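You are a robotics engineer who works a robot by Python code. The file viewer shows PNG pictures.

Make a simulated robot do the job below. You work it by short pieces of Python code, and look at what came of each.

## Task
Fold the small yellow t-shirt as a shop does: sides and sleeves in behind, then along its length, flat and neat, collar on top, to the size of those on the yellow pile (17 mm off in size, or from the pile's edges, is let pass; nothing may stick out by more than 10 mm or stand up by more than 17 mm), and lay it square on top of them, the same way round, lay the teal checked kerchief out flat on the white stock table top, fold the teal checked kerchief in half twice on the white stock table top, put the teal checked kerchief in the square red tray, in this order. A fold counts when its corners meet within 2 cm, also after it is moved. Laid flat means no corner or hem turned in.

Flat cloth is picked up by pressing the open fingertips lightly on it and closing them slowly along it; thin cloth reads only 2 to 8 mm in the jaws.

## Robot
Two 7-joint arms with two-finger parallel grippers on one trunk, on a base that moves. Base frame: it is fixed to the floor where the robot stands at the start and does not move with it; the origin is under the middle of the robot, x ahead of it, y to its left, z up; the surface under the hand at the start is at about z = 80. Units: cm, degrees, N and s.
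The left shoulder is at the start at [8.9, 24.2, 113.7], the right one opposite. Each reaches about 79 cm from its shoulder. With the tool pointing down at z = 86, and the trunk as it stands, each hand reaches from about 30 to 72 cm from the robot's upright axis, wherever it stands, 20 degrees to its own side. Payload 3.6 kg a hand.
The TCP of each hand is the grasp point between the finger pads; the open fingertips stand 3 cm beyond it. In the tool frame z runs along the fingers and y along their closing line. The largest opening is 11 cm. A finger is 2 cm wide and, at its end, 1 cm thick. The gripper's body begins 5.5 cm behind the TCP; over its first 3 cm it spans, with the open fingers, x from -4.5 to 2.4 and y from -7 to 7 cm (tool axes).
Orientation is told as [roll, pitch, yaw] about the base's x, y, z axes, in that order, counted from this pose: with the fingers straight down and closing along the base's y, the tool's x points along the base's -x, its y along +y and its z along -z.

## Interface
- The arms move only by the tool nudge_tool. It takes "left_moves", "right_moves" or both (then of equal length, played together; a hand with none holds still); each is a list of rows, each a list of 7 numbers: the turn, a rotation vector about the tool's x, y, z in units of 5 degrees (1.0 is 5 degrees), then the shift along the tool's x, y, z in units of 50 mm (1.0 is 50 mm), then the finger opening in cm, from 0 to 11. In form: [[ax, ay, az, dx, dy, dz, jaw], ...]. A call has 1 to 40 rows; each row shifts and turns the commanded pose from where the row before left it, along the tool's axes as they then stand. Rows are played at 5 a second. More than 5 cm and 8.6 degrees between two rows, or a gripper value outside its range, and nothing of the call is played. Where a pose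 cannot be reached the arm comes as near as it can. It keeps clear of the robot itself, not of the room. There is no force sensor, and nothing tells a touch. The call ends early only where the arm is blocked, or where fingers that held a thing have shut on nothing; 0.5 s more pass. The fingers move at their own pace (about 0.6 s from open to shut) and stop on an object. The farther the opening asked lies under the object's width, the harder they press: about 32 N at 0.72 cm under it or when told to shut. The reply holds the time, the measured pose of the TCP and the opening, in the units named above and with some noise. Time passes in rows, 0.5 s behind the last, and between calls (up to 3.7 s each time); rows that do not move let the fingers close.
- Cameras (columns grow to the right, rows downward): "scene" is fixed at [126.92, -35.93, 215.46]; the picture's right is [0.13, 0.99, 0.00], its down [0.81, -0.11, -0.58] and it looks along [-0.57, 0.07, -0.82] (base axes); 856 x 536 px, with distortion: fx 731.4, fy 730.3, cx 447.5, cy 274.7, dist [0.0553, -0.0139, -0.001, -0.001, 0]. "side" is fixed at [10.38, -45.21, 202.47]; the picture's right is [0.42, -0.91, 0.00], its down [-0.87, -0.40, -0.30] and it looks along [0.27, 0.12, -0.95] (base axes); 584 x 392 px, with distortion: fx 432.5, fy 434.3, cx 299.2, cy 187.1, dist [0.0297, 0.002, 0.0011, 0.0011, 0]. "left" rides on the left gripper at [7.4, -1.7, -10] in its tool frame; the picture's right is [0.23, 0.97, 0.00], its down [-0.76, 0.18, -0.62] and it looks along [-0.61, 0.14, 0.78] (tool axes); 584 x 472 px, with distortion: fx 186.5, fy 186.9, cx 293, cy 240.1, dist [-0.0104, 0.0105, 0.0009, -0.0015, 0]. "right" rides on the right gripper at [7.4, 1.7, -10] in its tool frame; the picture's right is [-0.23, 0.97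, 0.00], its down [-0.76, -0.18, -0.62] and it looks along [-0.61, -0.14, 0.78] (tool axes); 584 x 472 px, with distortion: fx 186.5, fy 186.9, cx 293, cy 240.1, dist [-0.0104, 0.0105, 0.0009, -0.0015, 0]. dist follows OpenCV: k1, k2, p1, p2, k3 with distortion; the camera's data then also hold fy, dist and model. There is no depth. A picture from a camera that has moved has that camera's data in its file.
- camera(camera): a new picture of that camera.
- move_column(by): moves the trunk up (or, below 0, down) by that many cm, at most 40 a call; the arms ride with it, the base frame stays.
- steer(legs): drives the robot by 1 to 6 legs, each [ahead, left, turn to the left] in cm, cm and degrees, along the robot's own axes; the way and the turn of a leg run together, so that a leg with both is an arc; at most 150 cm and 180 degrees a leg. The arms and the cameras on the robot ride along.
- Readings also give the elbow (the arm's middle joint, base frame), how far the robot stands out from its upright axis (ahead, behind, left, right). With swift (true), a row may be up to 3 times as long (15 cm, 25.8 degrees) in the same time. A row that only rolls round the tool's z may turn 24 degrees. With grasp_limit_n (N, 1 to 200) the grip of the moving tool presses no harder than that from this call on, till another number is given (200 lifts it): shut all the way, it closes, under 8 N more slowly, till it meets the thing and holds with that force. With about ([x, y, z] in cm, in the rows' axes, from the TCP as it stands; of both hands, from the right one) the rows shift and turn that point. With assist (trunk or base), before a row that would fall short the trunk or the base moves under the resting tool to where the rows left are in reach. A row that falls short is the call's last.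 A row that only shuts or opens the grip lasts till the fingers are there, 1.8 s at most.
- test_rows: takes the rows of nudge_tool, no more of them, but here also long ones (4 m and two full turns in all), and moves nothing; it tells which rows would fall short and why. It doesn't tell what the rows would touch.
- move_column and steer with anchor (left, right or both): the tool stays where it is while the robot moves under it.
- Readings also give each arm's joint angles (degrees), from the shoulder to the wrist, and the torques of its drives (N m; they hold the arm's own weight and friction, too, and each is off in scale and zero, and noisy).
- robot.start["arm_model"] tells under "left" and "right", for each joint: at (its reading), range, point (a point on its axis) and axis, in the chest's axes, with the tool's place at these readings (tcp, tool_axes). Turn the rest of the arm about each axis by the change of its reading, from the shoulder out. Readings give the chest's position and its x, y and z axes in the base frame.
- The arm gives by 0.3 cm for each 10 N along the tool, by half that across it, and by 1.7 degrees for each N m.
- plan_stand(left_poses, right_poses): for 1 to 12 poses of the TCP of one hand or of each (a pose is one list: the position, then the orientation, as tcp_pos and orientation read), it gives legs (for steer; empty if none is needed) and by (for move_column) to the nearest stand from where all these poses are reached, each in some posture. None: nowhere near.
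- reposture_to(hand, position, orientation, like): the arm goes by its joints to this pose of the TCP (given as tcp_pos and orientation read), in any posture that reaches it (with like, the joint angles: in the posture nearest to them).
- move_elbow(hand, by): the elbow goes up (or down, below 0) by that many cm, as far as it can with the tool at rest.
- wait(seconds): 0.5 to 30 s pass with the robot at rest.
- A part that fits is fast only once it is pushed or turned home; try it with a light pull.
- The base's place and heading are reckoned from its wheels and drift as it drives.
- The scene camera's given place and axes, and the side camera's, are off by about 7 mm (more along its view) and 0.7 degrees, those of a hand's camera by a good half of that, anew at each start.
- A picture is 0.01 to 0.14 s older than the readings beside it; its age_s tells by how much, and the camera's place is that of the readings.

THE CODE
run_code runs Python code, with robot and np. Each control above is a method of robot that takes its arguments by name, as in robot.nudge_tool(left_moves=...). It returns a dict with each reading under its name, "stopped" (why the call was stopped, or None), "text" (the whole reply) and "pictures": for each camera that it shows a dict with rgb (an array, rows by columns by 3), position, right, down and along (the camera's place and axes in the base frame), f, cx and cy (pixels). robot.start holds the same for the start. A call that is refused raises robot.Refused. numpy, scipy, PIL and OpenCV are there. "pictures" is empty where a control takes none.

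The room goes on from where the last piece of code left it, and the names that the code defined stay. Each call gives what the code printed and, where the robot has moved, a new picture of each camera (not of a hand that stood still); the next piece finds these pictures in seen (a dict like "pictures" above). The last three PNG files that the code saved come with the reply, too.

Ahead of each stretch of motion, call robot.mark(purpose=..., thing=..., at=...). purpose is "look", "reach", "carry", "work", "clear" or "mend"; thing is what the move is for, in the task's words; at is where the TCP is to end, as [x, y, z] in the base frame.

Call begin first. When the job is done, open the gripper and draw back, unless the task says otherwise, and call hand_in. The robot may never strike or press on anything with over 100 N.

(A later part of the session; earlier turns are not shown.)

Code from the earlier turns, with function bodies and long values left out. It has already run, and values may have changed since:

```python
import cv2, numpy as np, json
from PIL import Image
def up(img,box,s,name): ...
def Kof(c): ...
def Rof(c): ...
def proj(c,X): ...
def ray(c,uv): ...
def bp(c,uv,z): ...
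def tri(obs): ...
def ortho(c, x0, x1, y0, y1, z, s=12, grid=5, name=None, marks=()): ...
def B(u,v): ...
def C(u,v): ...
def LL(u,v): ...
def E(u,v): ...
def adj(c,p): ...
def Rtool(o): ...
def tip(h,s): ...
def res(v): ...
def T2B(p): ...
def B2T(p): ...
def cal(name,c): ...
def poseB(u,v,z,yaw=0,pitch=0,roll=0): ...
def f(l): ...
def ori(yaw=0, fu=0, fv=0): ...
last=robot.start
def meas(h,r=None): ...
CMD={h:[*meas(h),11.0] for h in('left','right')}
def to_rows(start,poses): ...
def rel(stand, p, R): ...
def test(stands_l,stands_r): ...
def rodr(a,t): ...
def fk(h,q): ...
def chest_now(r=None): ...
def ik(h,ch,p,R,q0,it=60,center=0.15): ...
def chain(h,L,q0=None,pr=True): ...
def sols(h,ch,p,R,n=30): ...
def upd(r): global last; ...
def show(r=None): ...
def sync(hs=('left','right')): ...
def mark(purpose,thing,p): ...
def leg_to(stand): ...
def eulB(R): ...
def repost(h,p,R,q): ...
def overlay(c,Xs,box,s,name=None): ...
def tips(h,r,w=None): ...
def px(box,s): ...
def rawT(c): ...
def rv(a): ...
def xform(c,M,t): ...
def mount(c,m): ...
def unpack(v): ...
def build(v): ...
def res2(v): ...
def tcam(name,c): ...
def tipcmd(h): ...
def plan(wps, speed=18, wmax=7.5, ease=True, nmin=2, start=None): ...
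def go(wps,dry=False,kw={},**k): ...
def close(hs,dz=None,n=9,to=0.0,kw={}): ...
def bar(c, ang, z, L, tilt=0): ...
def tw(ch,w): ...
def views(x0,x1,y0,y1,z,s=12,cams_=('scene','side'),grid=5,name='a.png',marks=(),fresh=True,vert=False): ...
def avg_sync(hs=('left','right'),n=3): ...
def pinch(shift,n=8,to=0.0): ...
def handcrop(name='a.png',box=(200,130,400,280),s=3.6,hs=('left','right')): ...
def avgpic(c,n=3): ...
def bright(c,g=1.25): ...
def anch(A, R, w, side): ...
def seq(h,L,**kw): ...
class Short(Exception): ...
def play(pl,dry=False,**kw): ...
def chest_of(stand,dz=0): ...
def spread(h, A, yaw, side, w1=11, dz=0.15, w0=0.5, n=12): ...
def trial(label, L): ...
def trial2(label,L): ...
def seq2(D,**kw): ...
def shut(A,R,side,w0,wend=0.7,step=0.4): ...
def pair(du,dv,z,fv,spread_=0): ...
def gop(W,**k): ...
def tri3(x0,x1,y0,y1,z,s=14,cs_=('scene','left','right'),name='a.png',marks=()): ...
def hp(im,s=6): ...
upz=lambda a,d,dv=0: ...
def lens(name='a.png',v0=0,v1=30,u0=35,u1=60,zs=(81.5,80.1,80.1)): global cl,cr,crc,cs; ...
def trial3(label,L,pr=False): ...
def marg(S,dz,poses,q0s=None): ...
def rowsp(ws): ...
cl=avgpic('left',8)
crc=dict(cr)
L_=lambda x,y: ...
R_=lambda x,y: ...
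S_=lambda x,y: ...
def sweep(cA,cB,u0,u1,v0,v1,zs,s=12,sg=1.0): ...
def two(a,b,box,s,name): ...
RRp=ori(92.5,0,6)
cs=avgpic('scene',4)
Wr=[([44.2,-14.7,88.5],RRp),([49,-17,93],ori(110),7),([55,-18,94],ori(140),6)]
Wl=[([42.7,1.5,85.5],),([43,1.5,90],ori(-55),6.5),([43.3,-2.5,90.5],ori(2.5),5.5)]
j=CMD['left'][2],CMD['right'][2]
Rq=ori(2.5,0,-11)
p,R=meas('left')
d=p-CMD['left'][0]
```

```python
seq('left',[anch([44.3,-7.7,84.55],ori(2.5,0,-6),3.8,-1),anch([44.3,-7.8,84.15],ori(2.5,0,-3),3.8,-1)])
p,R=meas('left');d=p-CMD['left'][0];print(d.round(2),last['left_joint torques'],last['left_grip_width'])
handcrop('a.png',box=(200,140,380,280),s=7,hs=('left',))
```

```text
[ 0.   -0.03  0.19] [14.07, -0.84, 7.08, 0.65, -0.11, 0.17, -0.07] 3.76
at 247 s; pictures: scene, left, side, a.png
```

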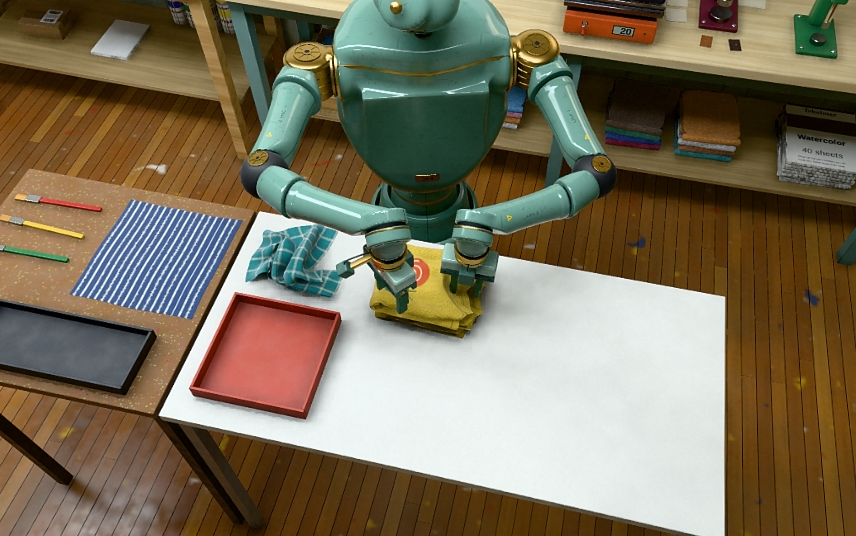

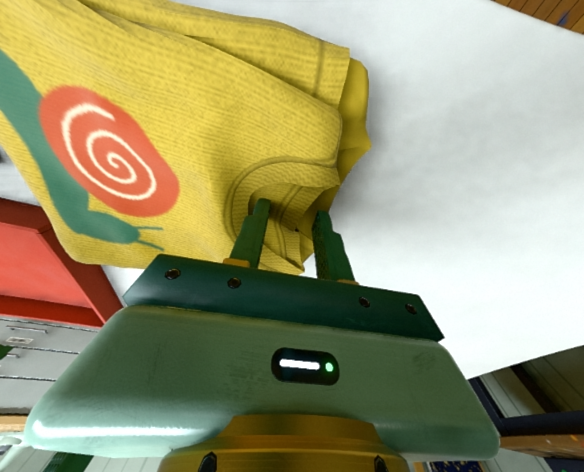

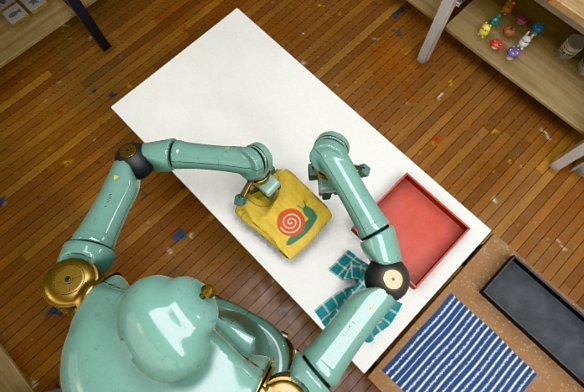

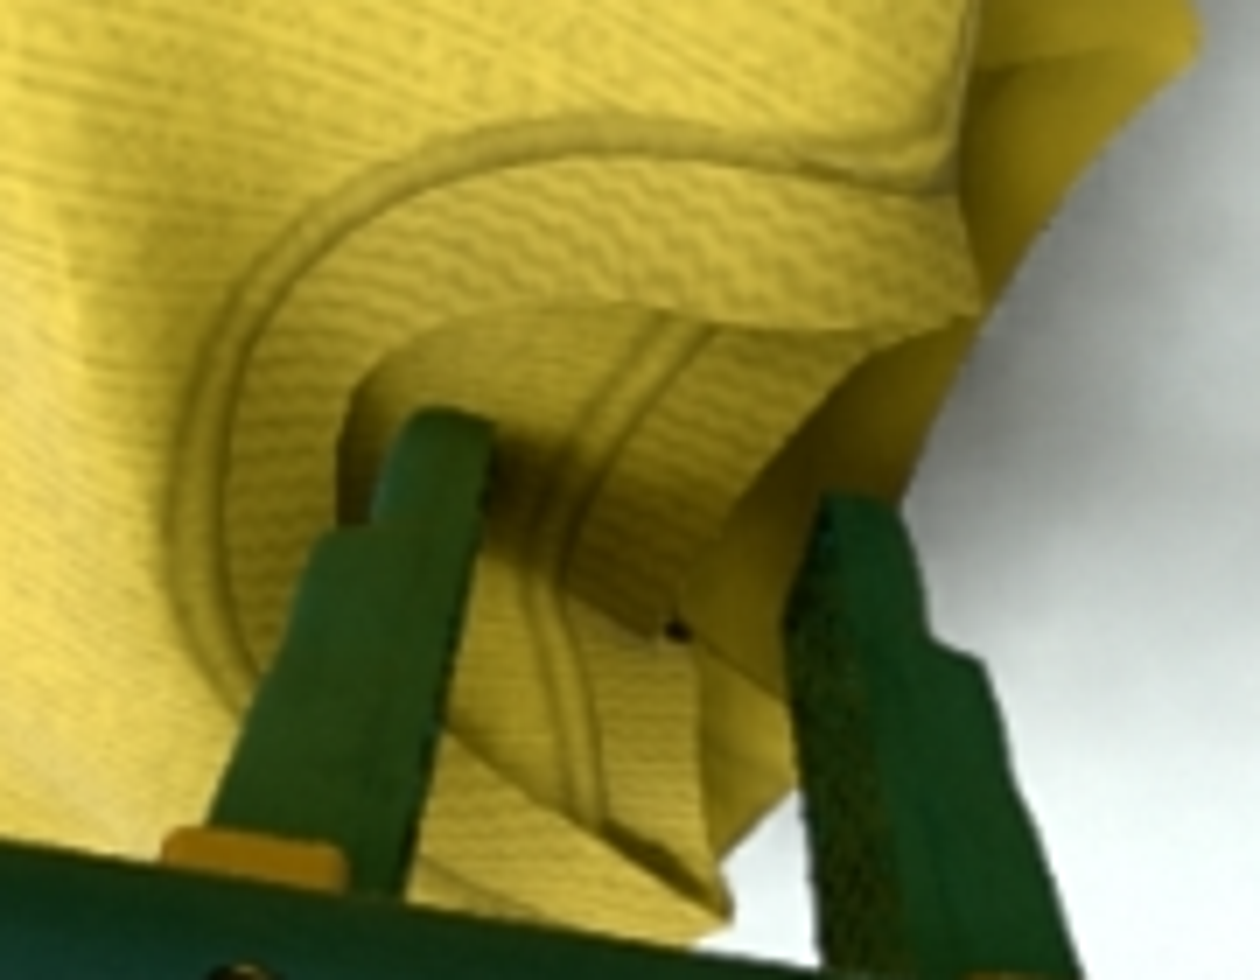

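```python
A=[44.3,-7.8,84.15]
L=[anch(A,ori(2.5,0,-min(14,np.degrees(np.arcsin(0.38/w)))),w,-1) for w in(3.4,3.0,2.6,2.2,1.8,1.4,1.0)]+[anch(A,ori(2.5,0,-14),0.5,-1)[:2]+(0,)]
seq('left',L);show()
t=tipcmd('left')
go({'left':[(t+[0,0.2,1.0],)]},speed=3)
print(last['left_grip_width'])
handcrop('a.png',box=(200,120,400,280),s=6.5,hs=('left',))
cs0=avgpic('scene',4);up(cs0['rgb'],(365,235,505,345),10,'b.png')
```

```text
left tcp [44.29 -6.81 87.21] tip [44.31 -7.55 84.3 ] d [-0.    0.02  0.21] dR [-0.3 -0.4 -0. ] w 0.33 q [84.3, 22.6, -74.0, 92.3, 116.3, -106.9, 84.5] tq [11.22, -0.77, 6.26, 2.35, 0.3, 0.49, -0.07]
right tcp [ 55.01 -17.85  96.95] tip [ 55.01 -17.86  93.95] d [-0.04  0.01  0.03] dR [0. 0. 0.] w 6.01 q [104.1, 19.9, -82.1, 77.2, 131.3, -122.0, -22.1] tq [17.42, -0.58, 6.84, -0.42, 0.0, -0.1, 0.06]
stand [ -3.2 -27.2] 18.2 chest [  4.4 -24.4 111.2] t 248.8
0.33
at 250 s; pictures: scene, left, side, a.png, b.png
```

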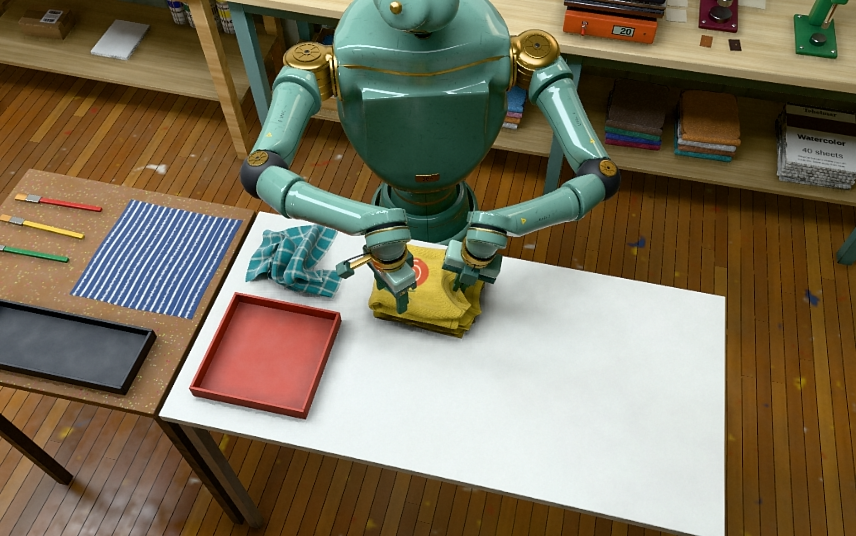

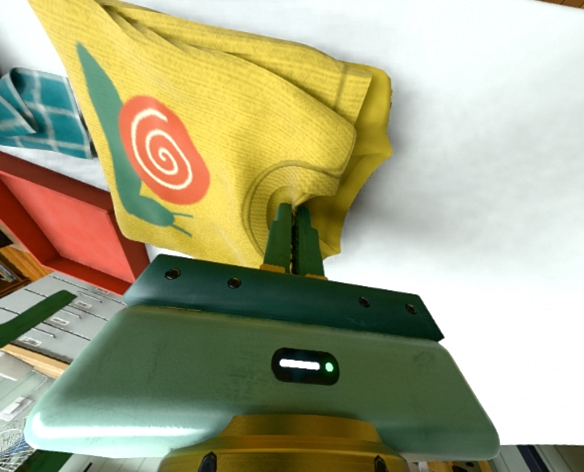

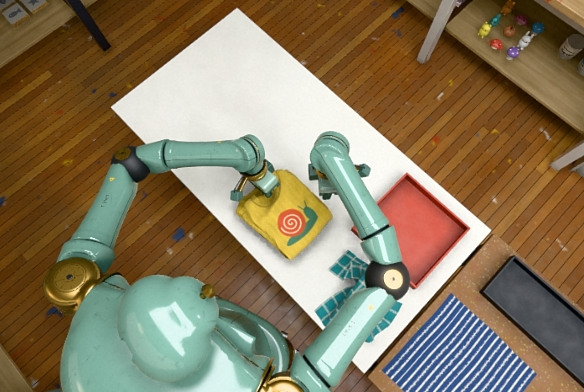

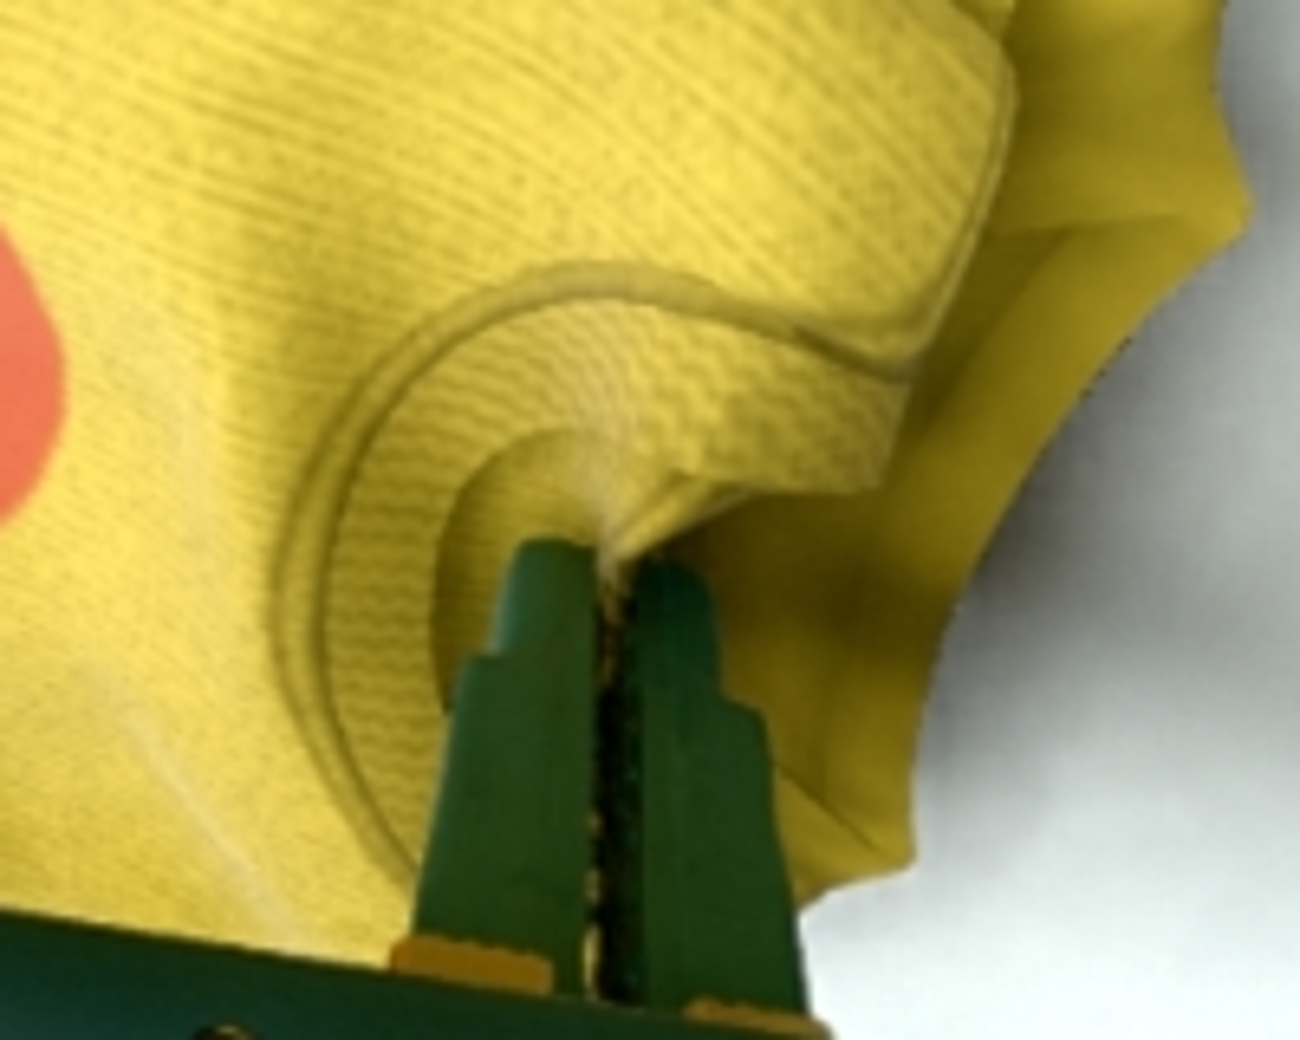

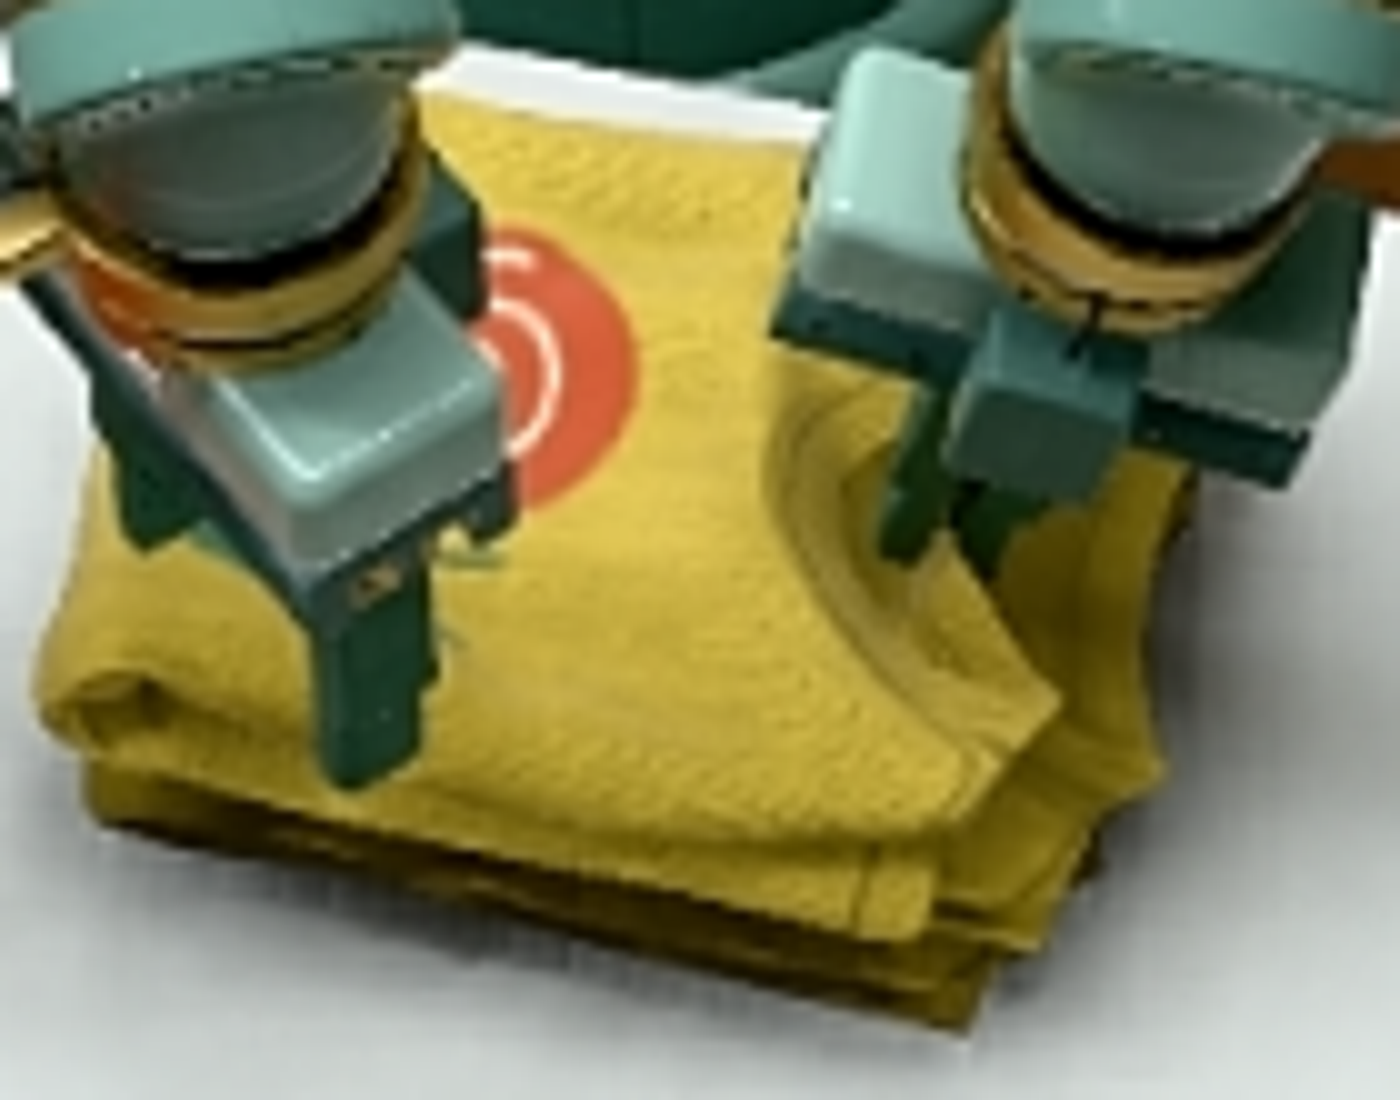

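```python
mark('mend','small yellow t-shirt',[43.4,-5,88.2])
t=tipcmd('left')
go({'left':[(t+[-0.9,1.75,0.1],ori(4.5,0,-14))]},speed=2.5);print(last['left_grip_width'])
cs=avgpic('scene',4);two(cs0,cs,(355,245,515,345),7,'a.png')
cl=avgpic('left',3);ortho(cl,31,56,-28,4,85,30,2,name='b.png');
```

```text
0.33
at 251 s; pictures: scene, left, side, a.png, b.png
```

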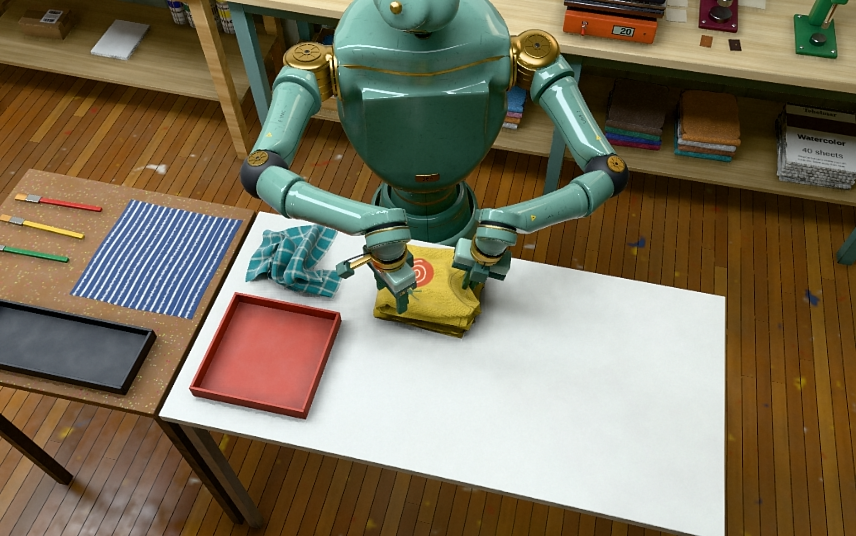

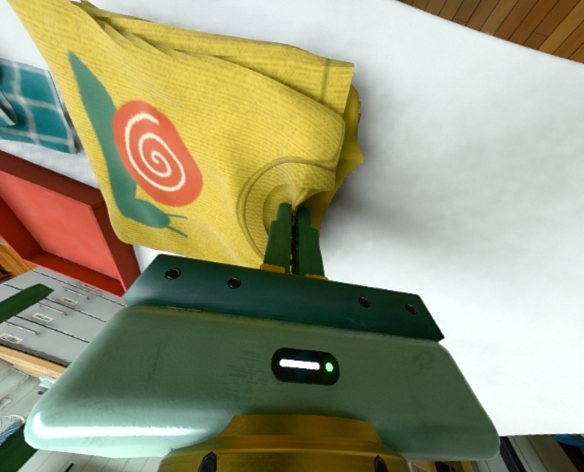

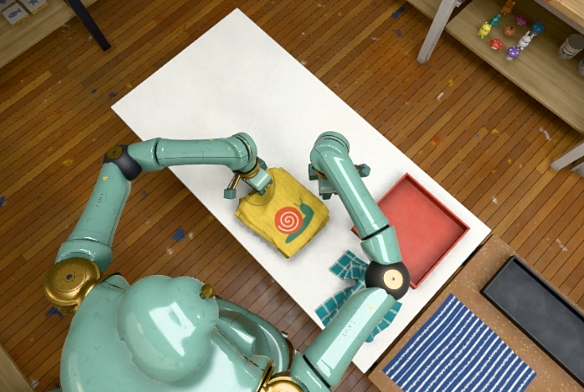

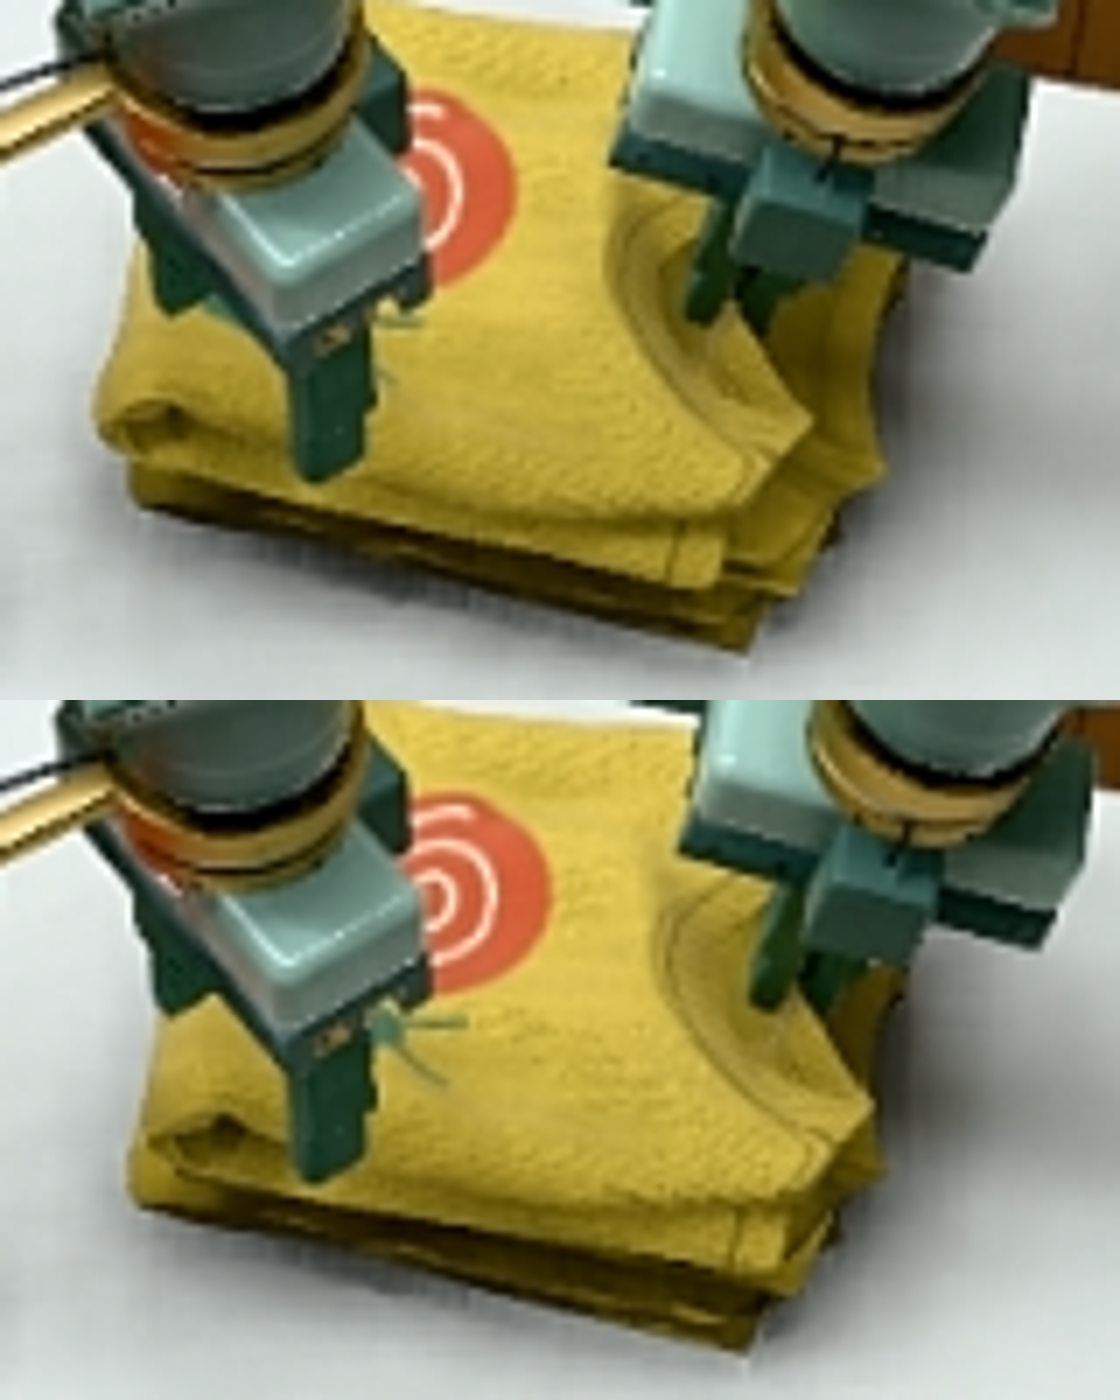

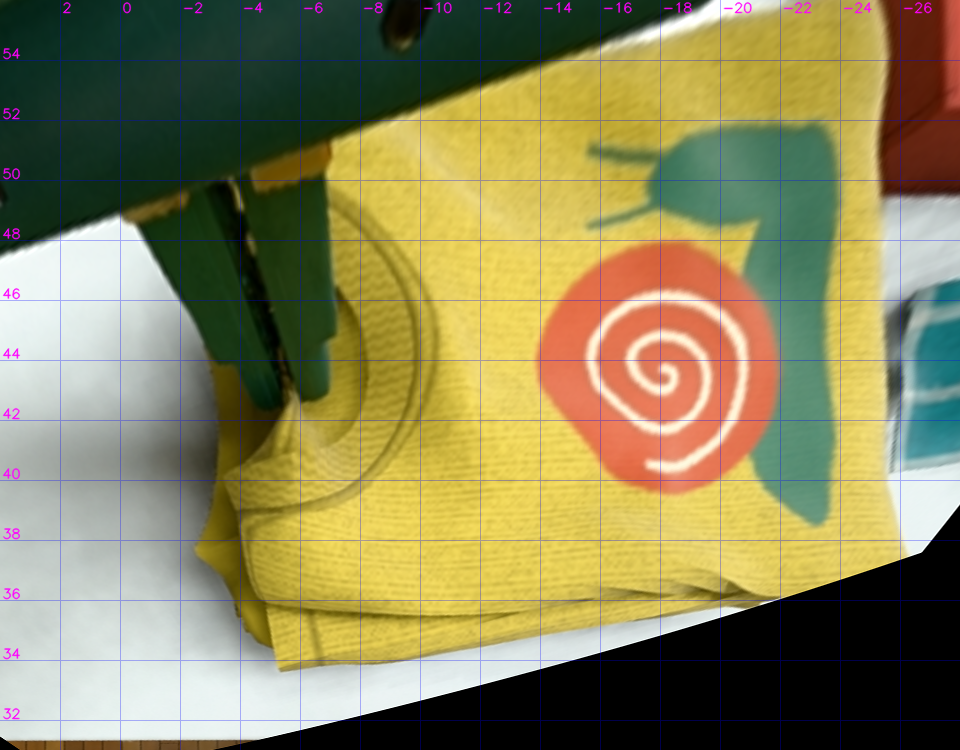

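```python
t=tipcmd('left')
go({'left':[(t+[0.55,0.7,0],ori(0,0,-14))]},speed=2);print(last['left_grip_width'])
cs0=cs;cs=avgpic('scene',4);two(cs0,cs,(355,245,515,345),7,'a.png')
cl=avgpic('left',3);cd=avgpic('side',4)
Image.fromarray(np.hstack([ortho(cl,31,56,-28,4,84.6,24,2),ortho(cd,31,56,-28,4,85,24,2)])).save('b.png')
```

```text
0.33
at 253 s; pictures: scene, left, side, a.png, b.png
```

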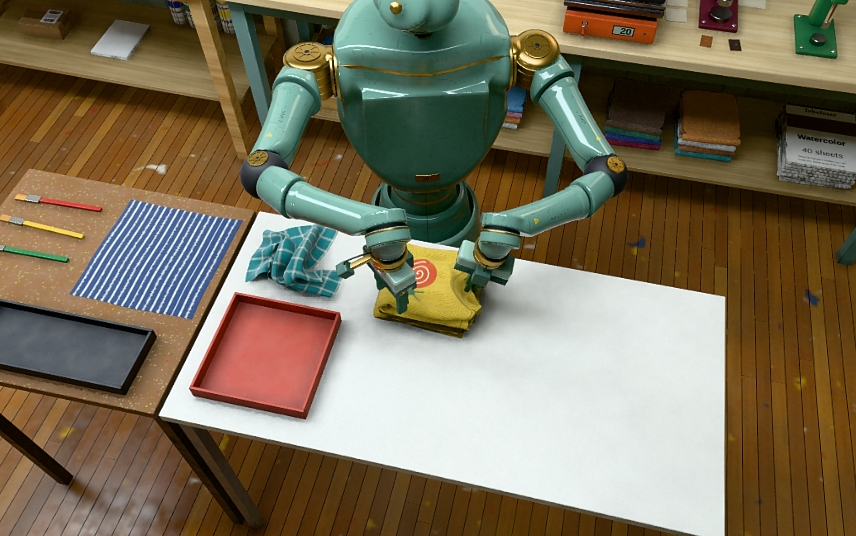

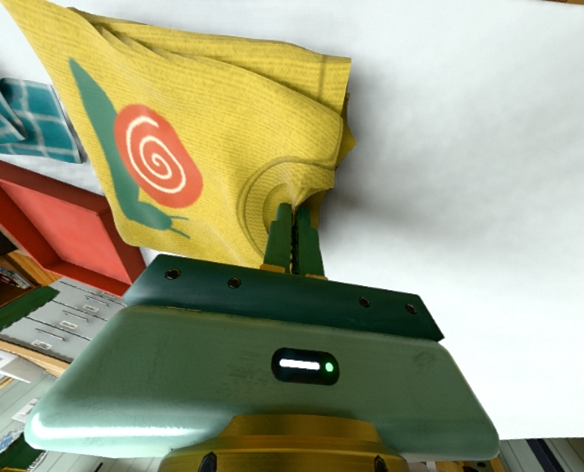

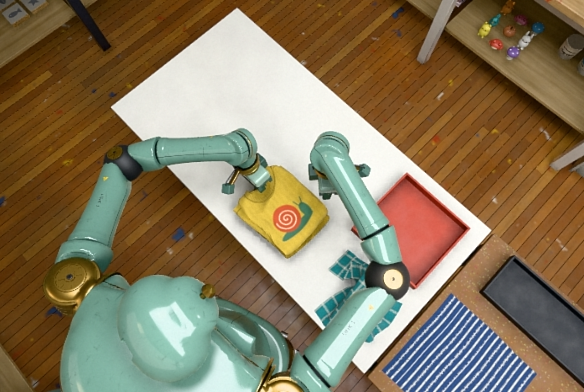

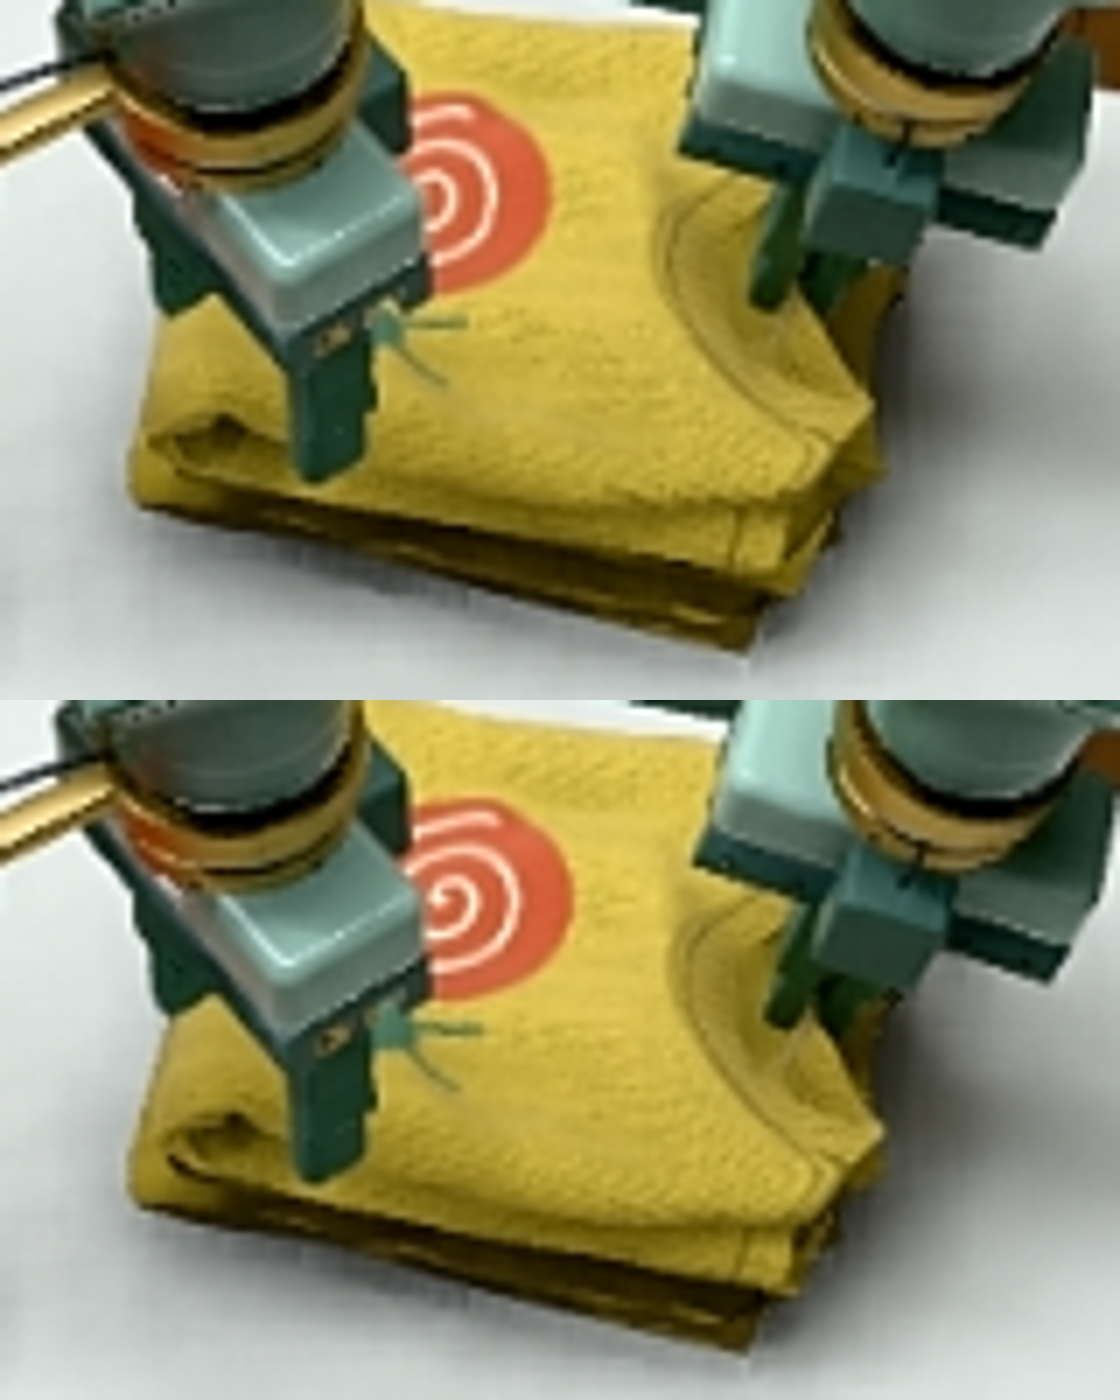

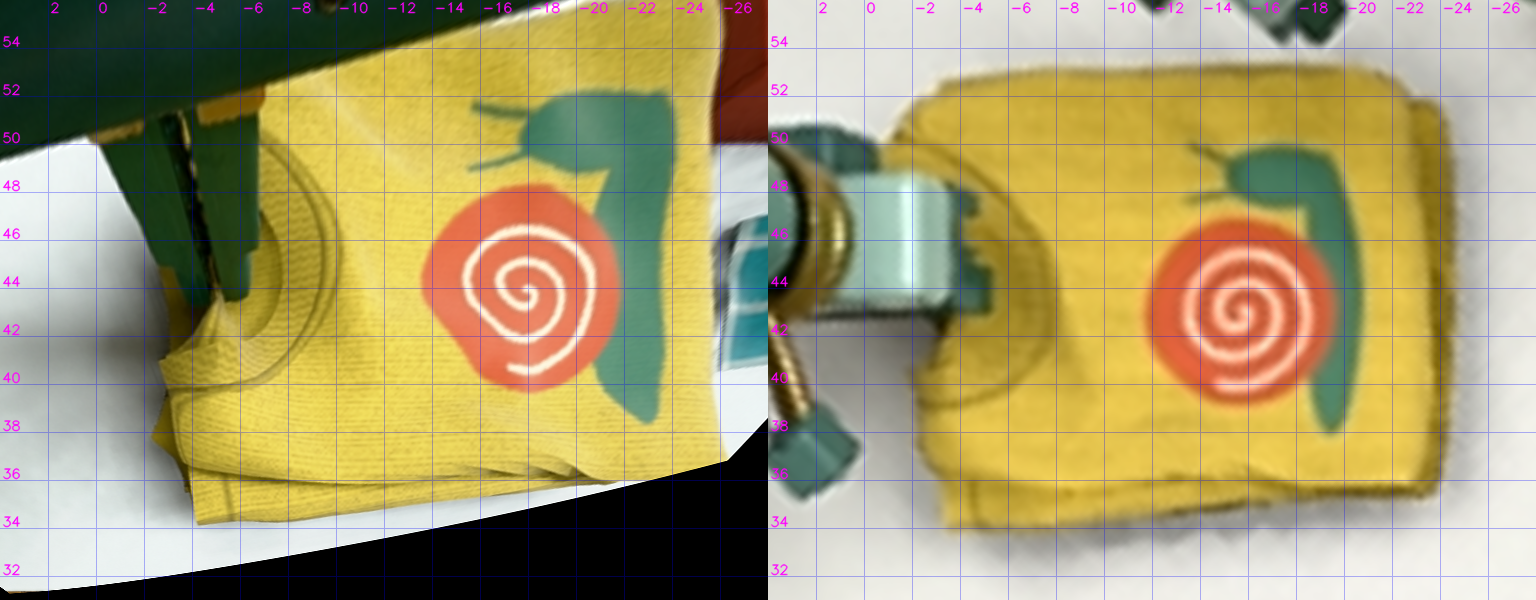

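```python
mark('clear','small yellow t-shirt',[43.9,-2,90])
t=tipcmd('left');A=t+np.array([0,-0.15,0]);print(t)
L=[]
for dv,z,fv,w in[(0,84.9,-14,0.0),(0,84.9,-9,1.4),(0,85.0,-4,2.4),(0.5,85.05,0,2.8),(1.3,85.05,0,2.8),(2.1,85.1,0,2.8),(2.8,85.6,0,2.8),(3.2,87.2,0,2.8),(3.0,89.5,0,3)]:
    a=anch([A[0],A[1]+dv,z],ori(0,0,fv),max(w,0.33),-1);L.append(a[:2]+(w,))
seq('left',L)
mark('reach','small yellow t-shirt',[33.6,-8.5,91])
go({'left':[([39,-3.5,91],ori(2,3),3.5),([33.7,-8.5,88.5],ori(4,3),4)],'right':[([55,-15,92],ori(165,-2),7),([53.3,-10.5,88.5],ori(182,-3),8)]},speed=14);show()
lens(v0=-28,v1=4,u0=31,u1=56,zs=(85,84.7,84.7))
up(cs['rgb'],(365,235,505,345),10,'b.png')
handcrop('c.png',box=(120,120,460,290),s=2.2)
```

```text
[43.93909515 -4.90765695 85.18957709]
left tcp [33.48 -8.5  91.45] tip [33.66 -8.52 88.46] d [-0.06 -0.   -0.05] dR [-0.3 -0.4 -0.1] w 4.03 q [98.9, 26.1, -86.6, 121.3, 121.4, -112.7, 117.3] tq [12.14, -0.22, 7.92, 0.04, 0.04, -0.04, -0.15]
right tcp [ 53.41 -10.41  91.55] tip [ 53.26 -10.42  88.55] d [-0.04  0.09  0.05] dR [-0.1 -0.   0.3] w 7.99 q [93.6, 4.8, -73.3, 61.9, 121.0, -125.0, -65.1] tq [17.32, -0.54, 5.51, 1.22, -0.03, -0.03, 0.07]
stand [ -3.2 -27.2] 18.2 chest [  4.4 -24.4 111.3] t 257.2
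at 257 s; pictures: scene, right, left, side, a.png, b.png, c.png
```

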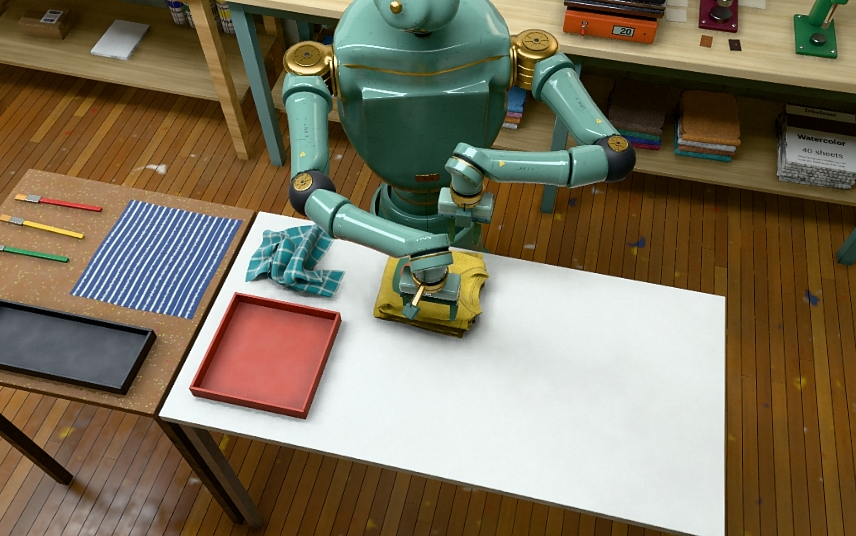

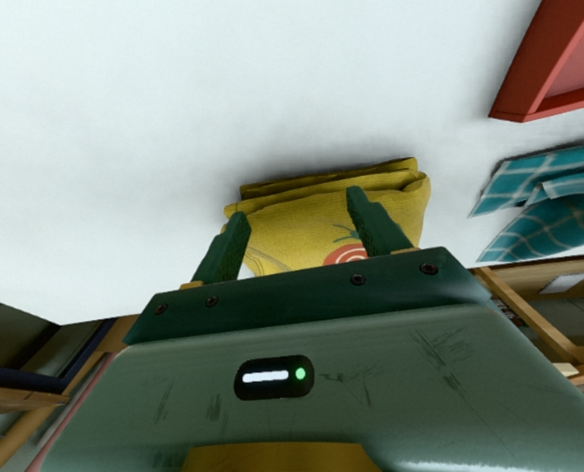

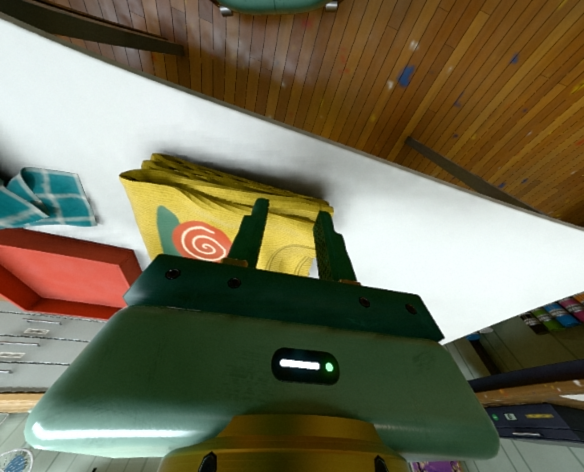

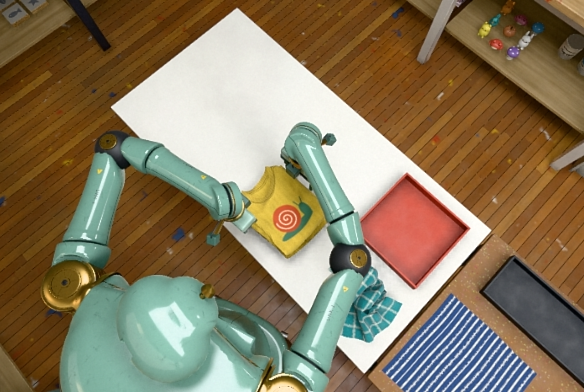

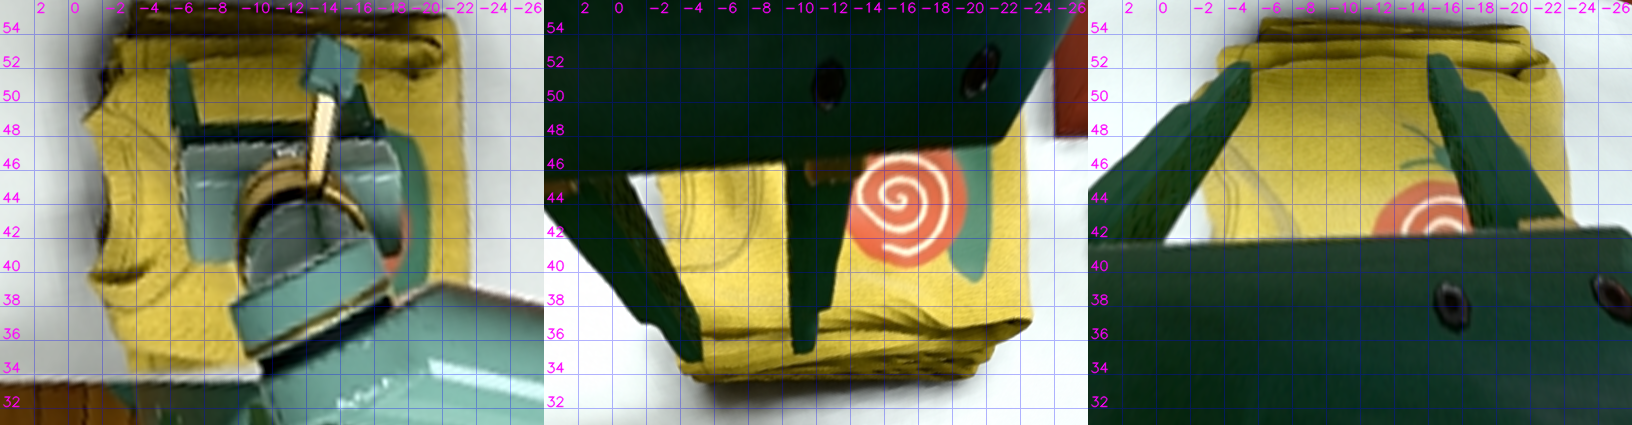

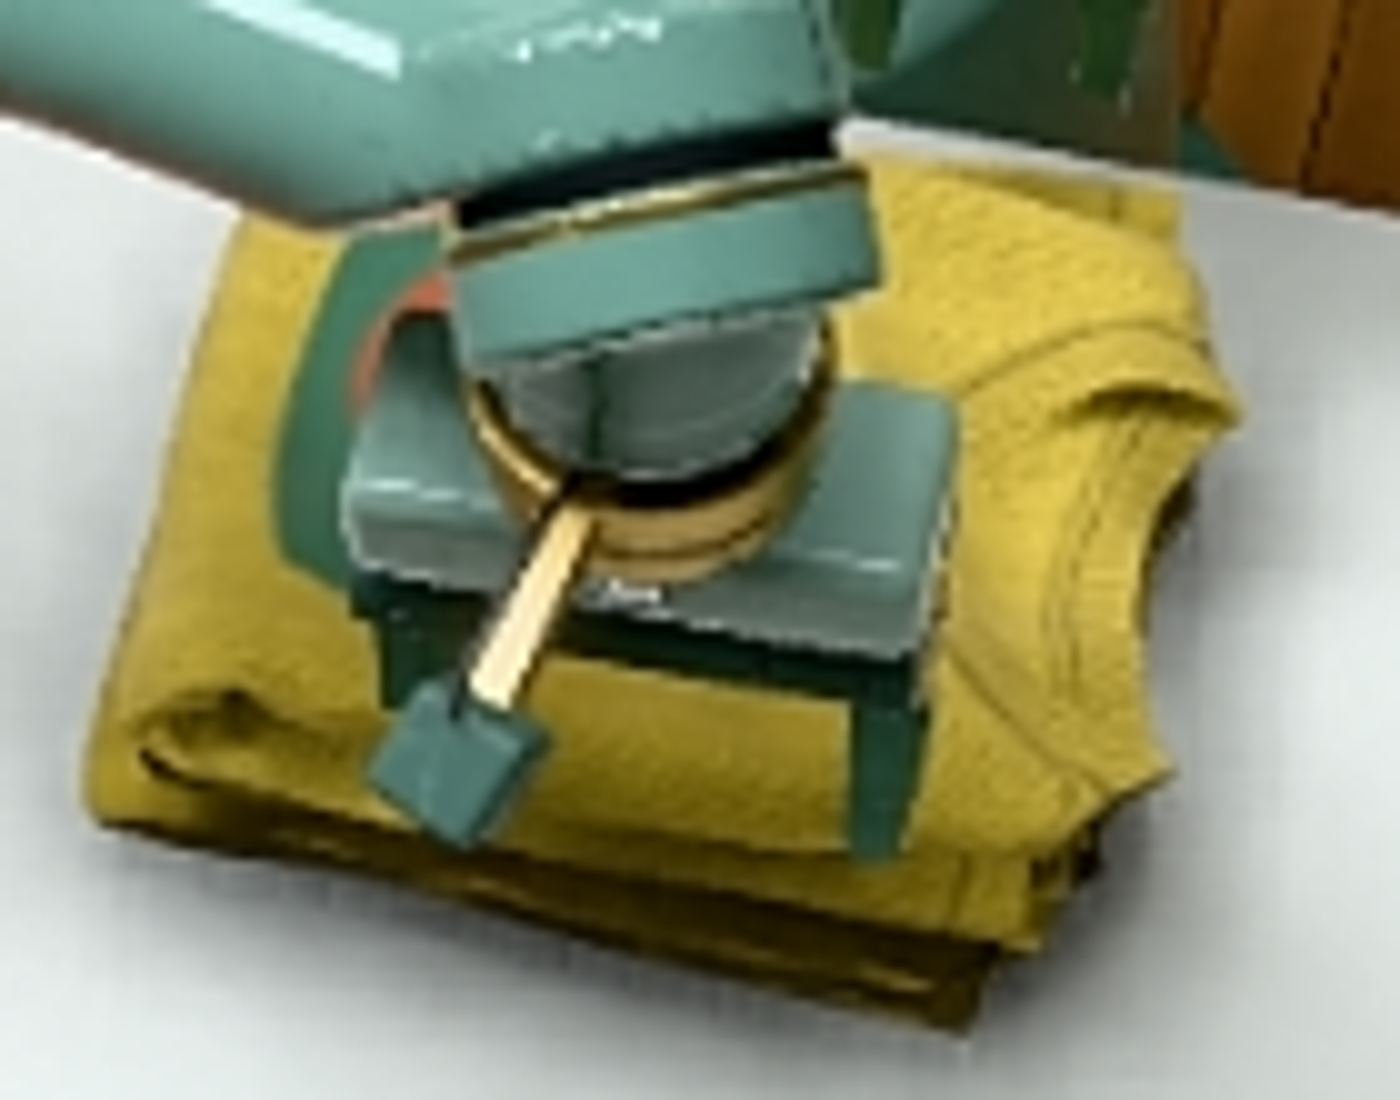

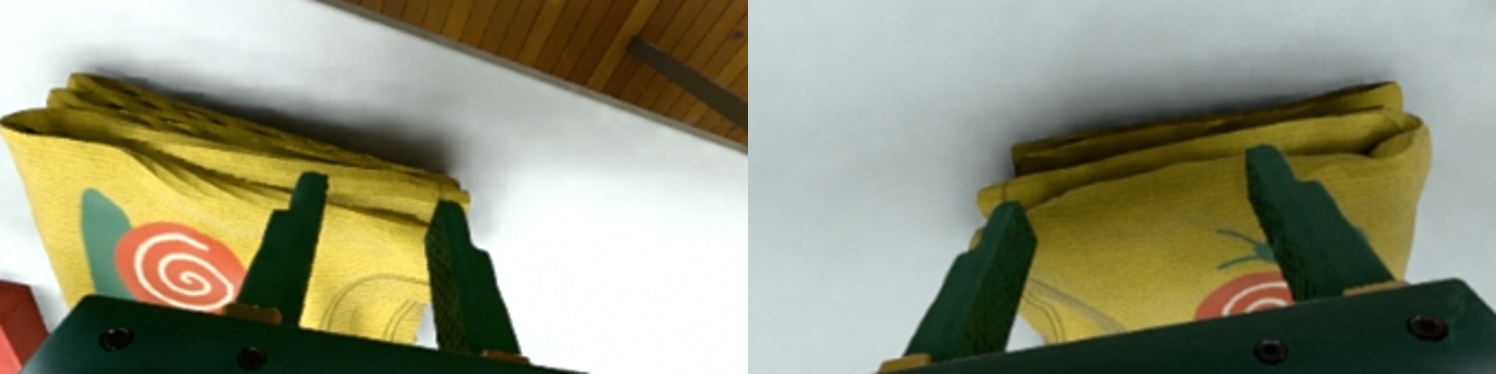

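```python
cd0=avgpic('side',4);cl0=cl;cr0=crc
mark('work','small yellow t-shirt',[35.5,-8.5,87.6])
RL=ori(4,0);RR=ori(181,0)
go({'left':[([33.9,-8.5,86.2],RL),([33.95,-8.5,84.62],RL)],'right':[([53.2,-10.3,86.3],RR),([53.15,-10.3,84.75],RR)]},speed=7)
p,R=meas('left');print(p-CMD['left'][0]);p,R=meas('right');print(p-CMD['right'][0])
handcrop('a.png',box=(150,140,440,280),s=2.6)
go({'left':[([35.6,-8.6,84.62],)],'right':[([51.7,-10.3,84.75],)]},speed=2.2);show()
handcrop('b.png',box=(150,140,440,280),s=2.6)
```

```text
[-0.03686326 -0.02640936 -0.03      ]
[-0.09692168  0.06606717  0.16      ]
left tcp [35.59 -8.63 87.59] tip [35.6  -8.64 84.59] d [-0.01 -0.03 -0.03] dR [-0.2 -0.3 -0.1] w 3.99 q [93.0, 23.7, -87.2, 113.4, 117.8, -112.6, 111.6] tq [12.9, 0.86, 8.48, 1.14, -0.02, -0.01, -0.12]
right tcp [ 51.76 -10.27  87.91] tip [ 51.77 -10.28  84.91] d [0.06 0.03 0.16] dR [-0.1 -0.2  0.5] w 7.99 q [89.2, 6.4, -75.1, 69.2, 113.3, -120.2, -62.2] tq [14.82, -2.13, 5.01, 1.42, 0.57, 0.29, 0.11]
stand [ -3.2 -27.2] 18.2 chest [  4.4 -24.5 111.3] t 260.6
at 261 s; pictures: scene, right, left, side, a.png, b.png
```

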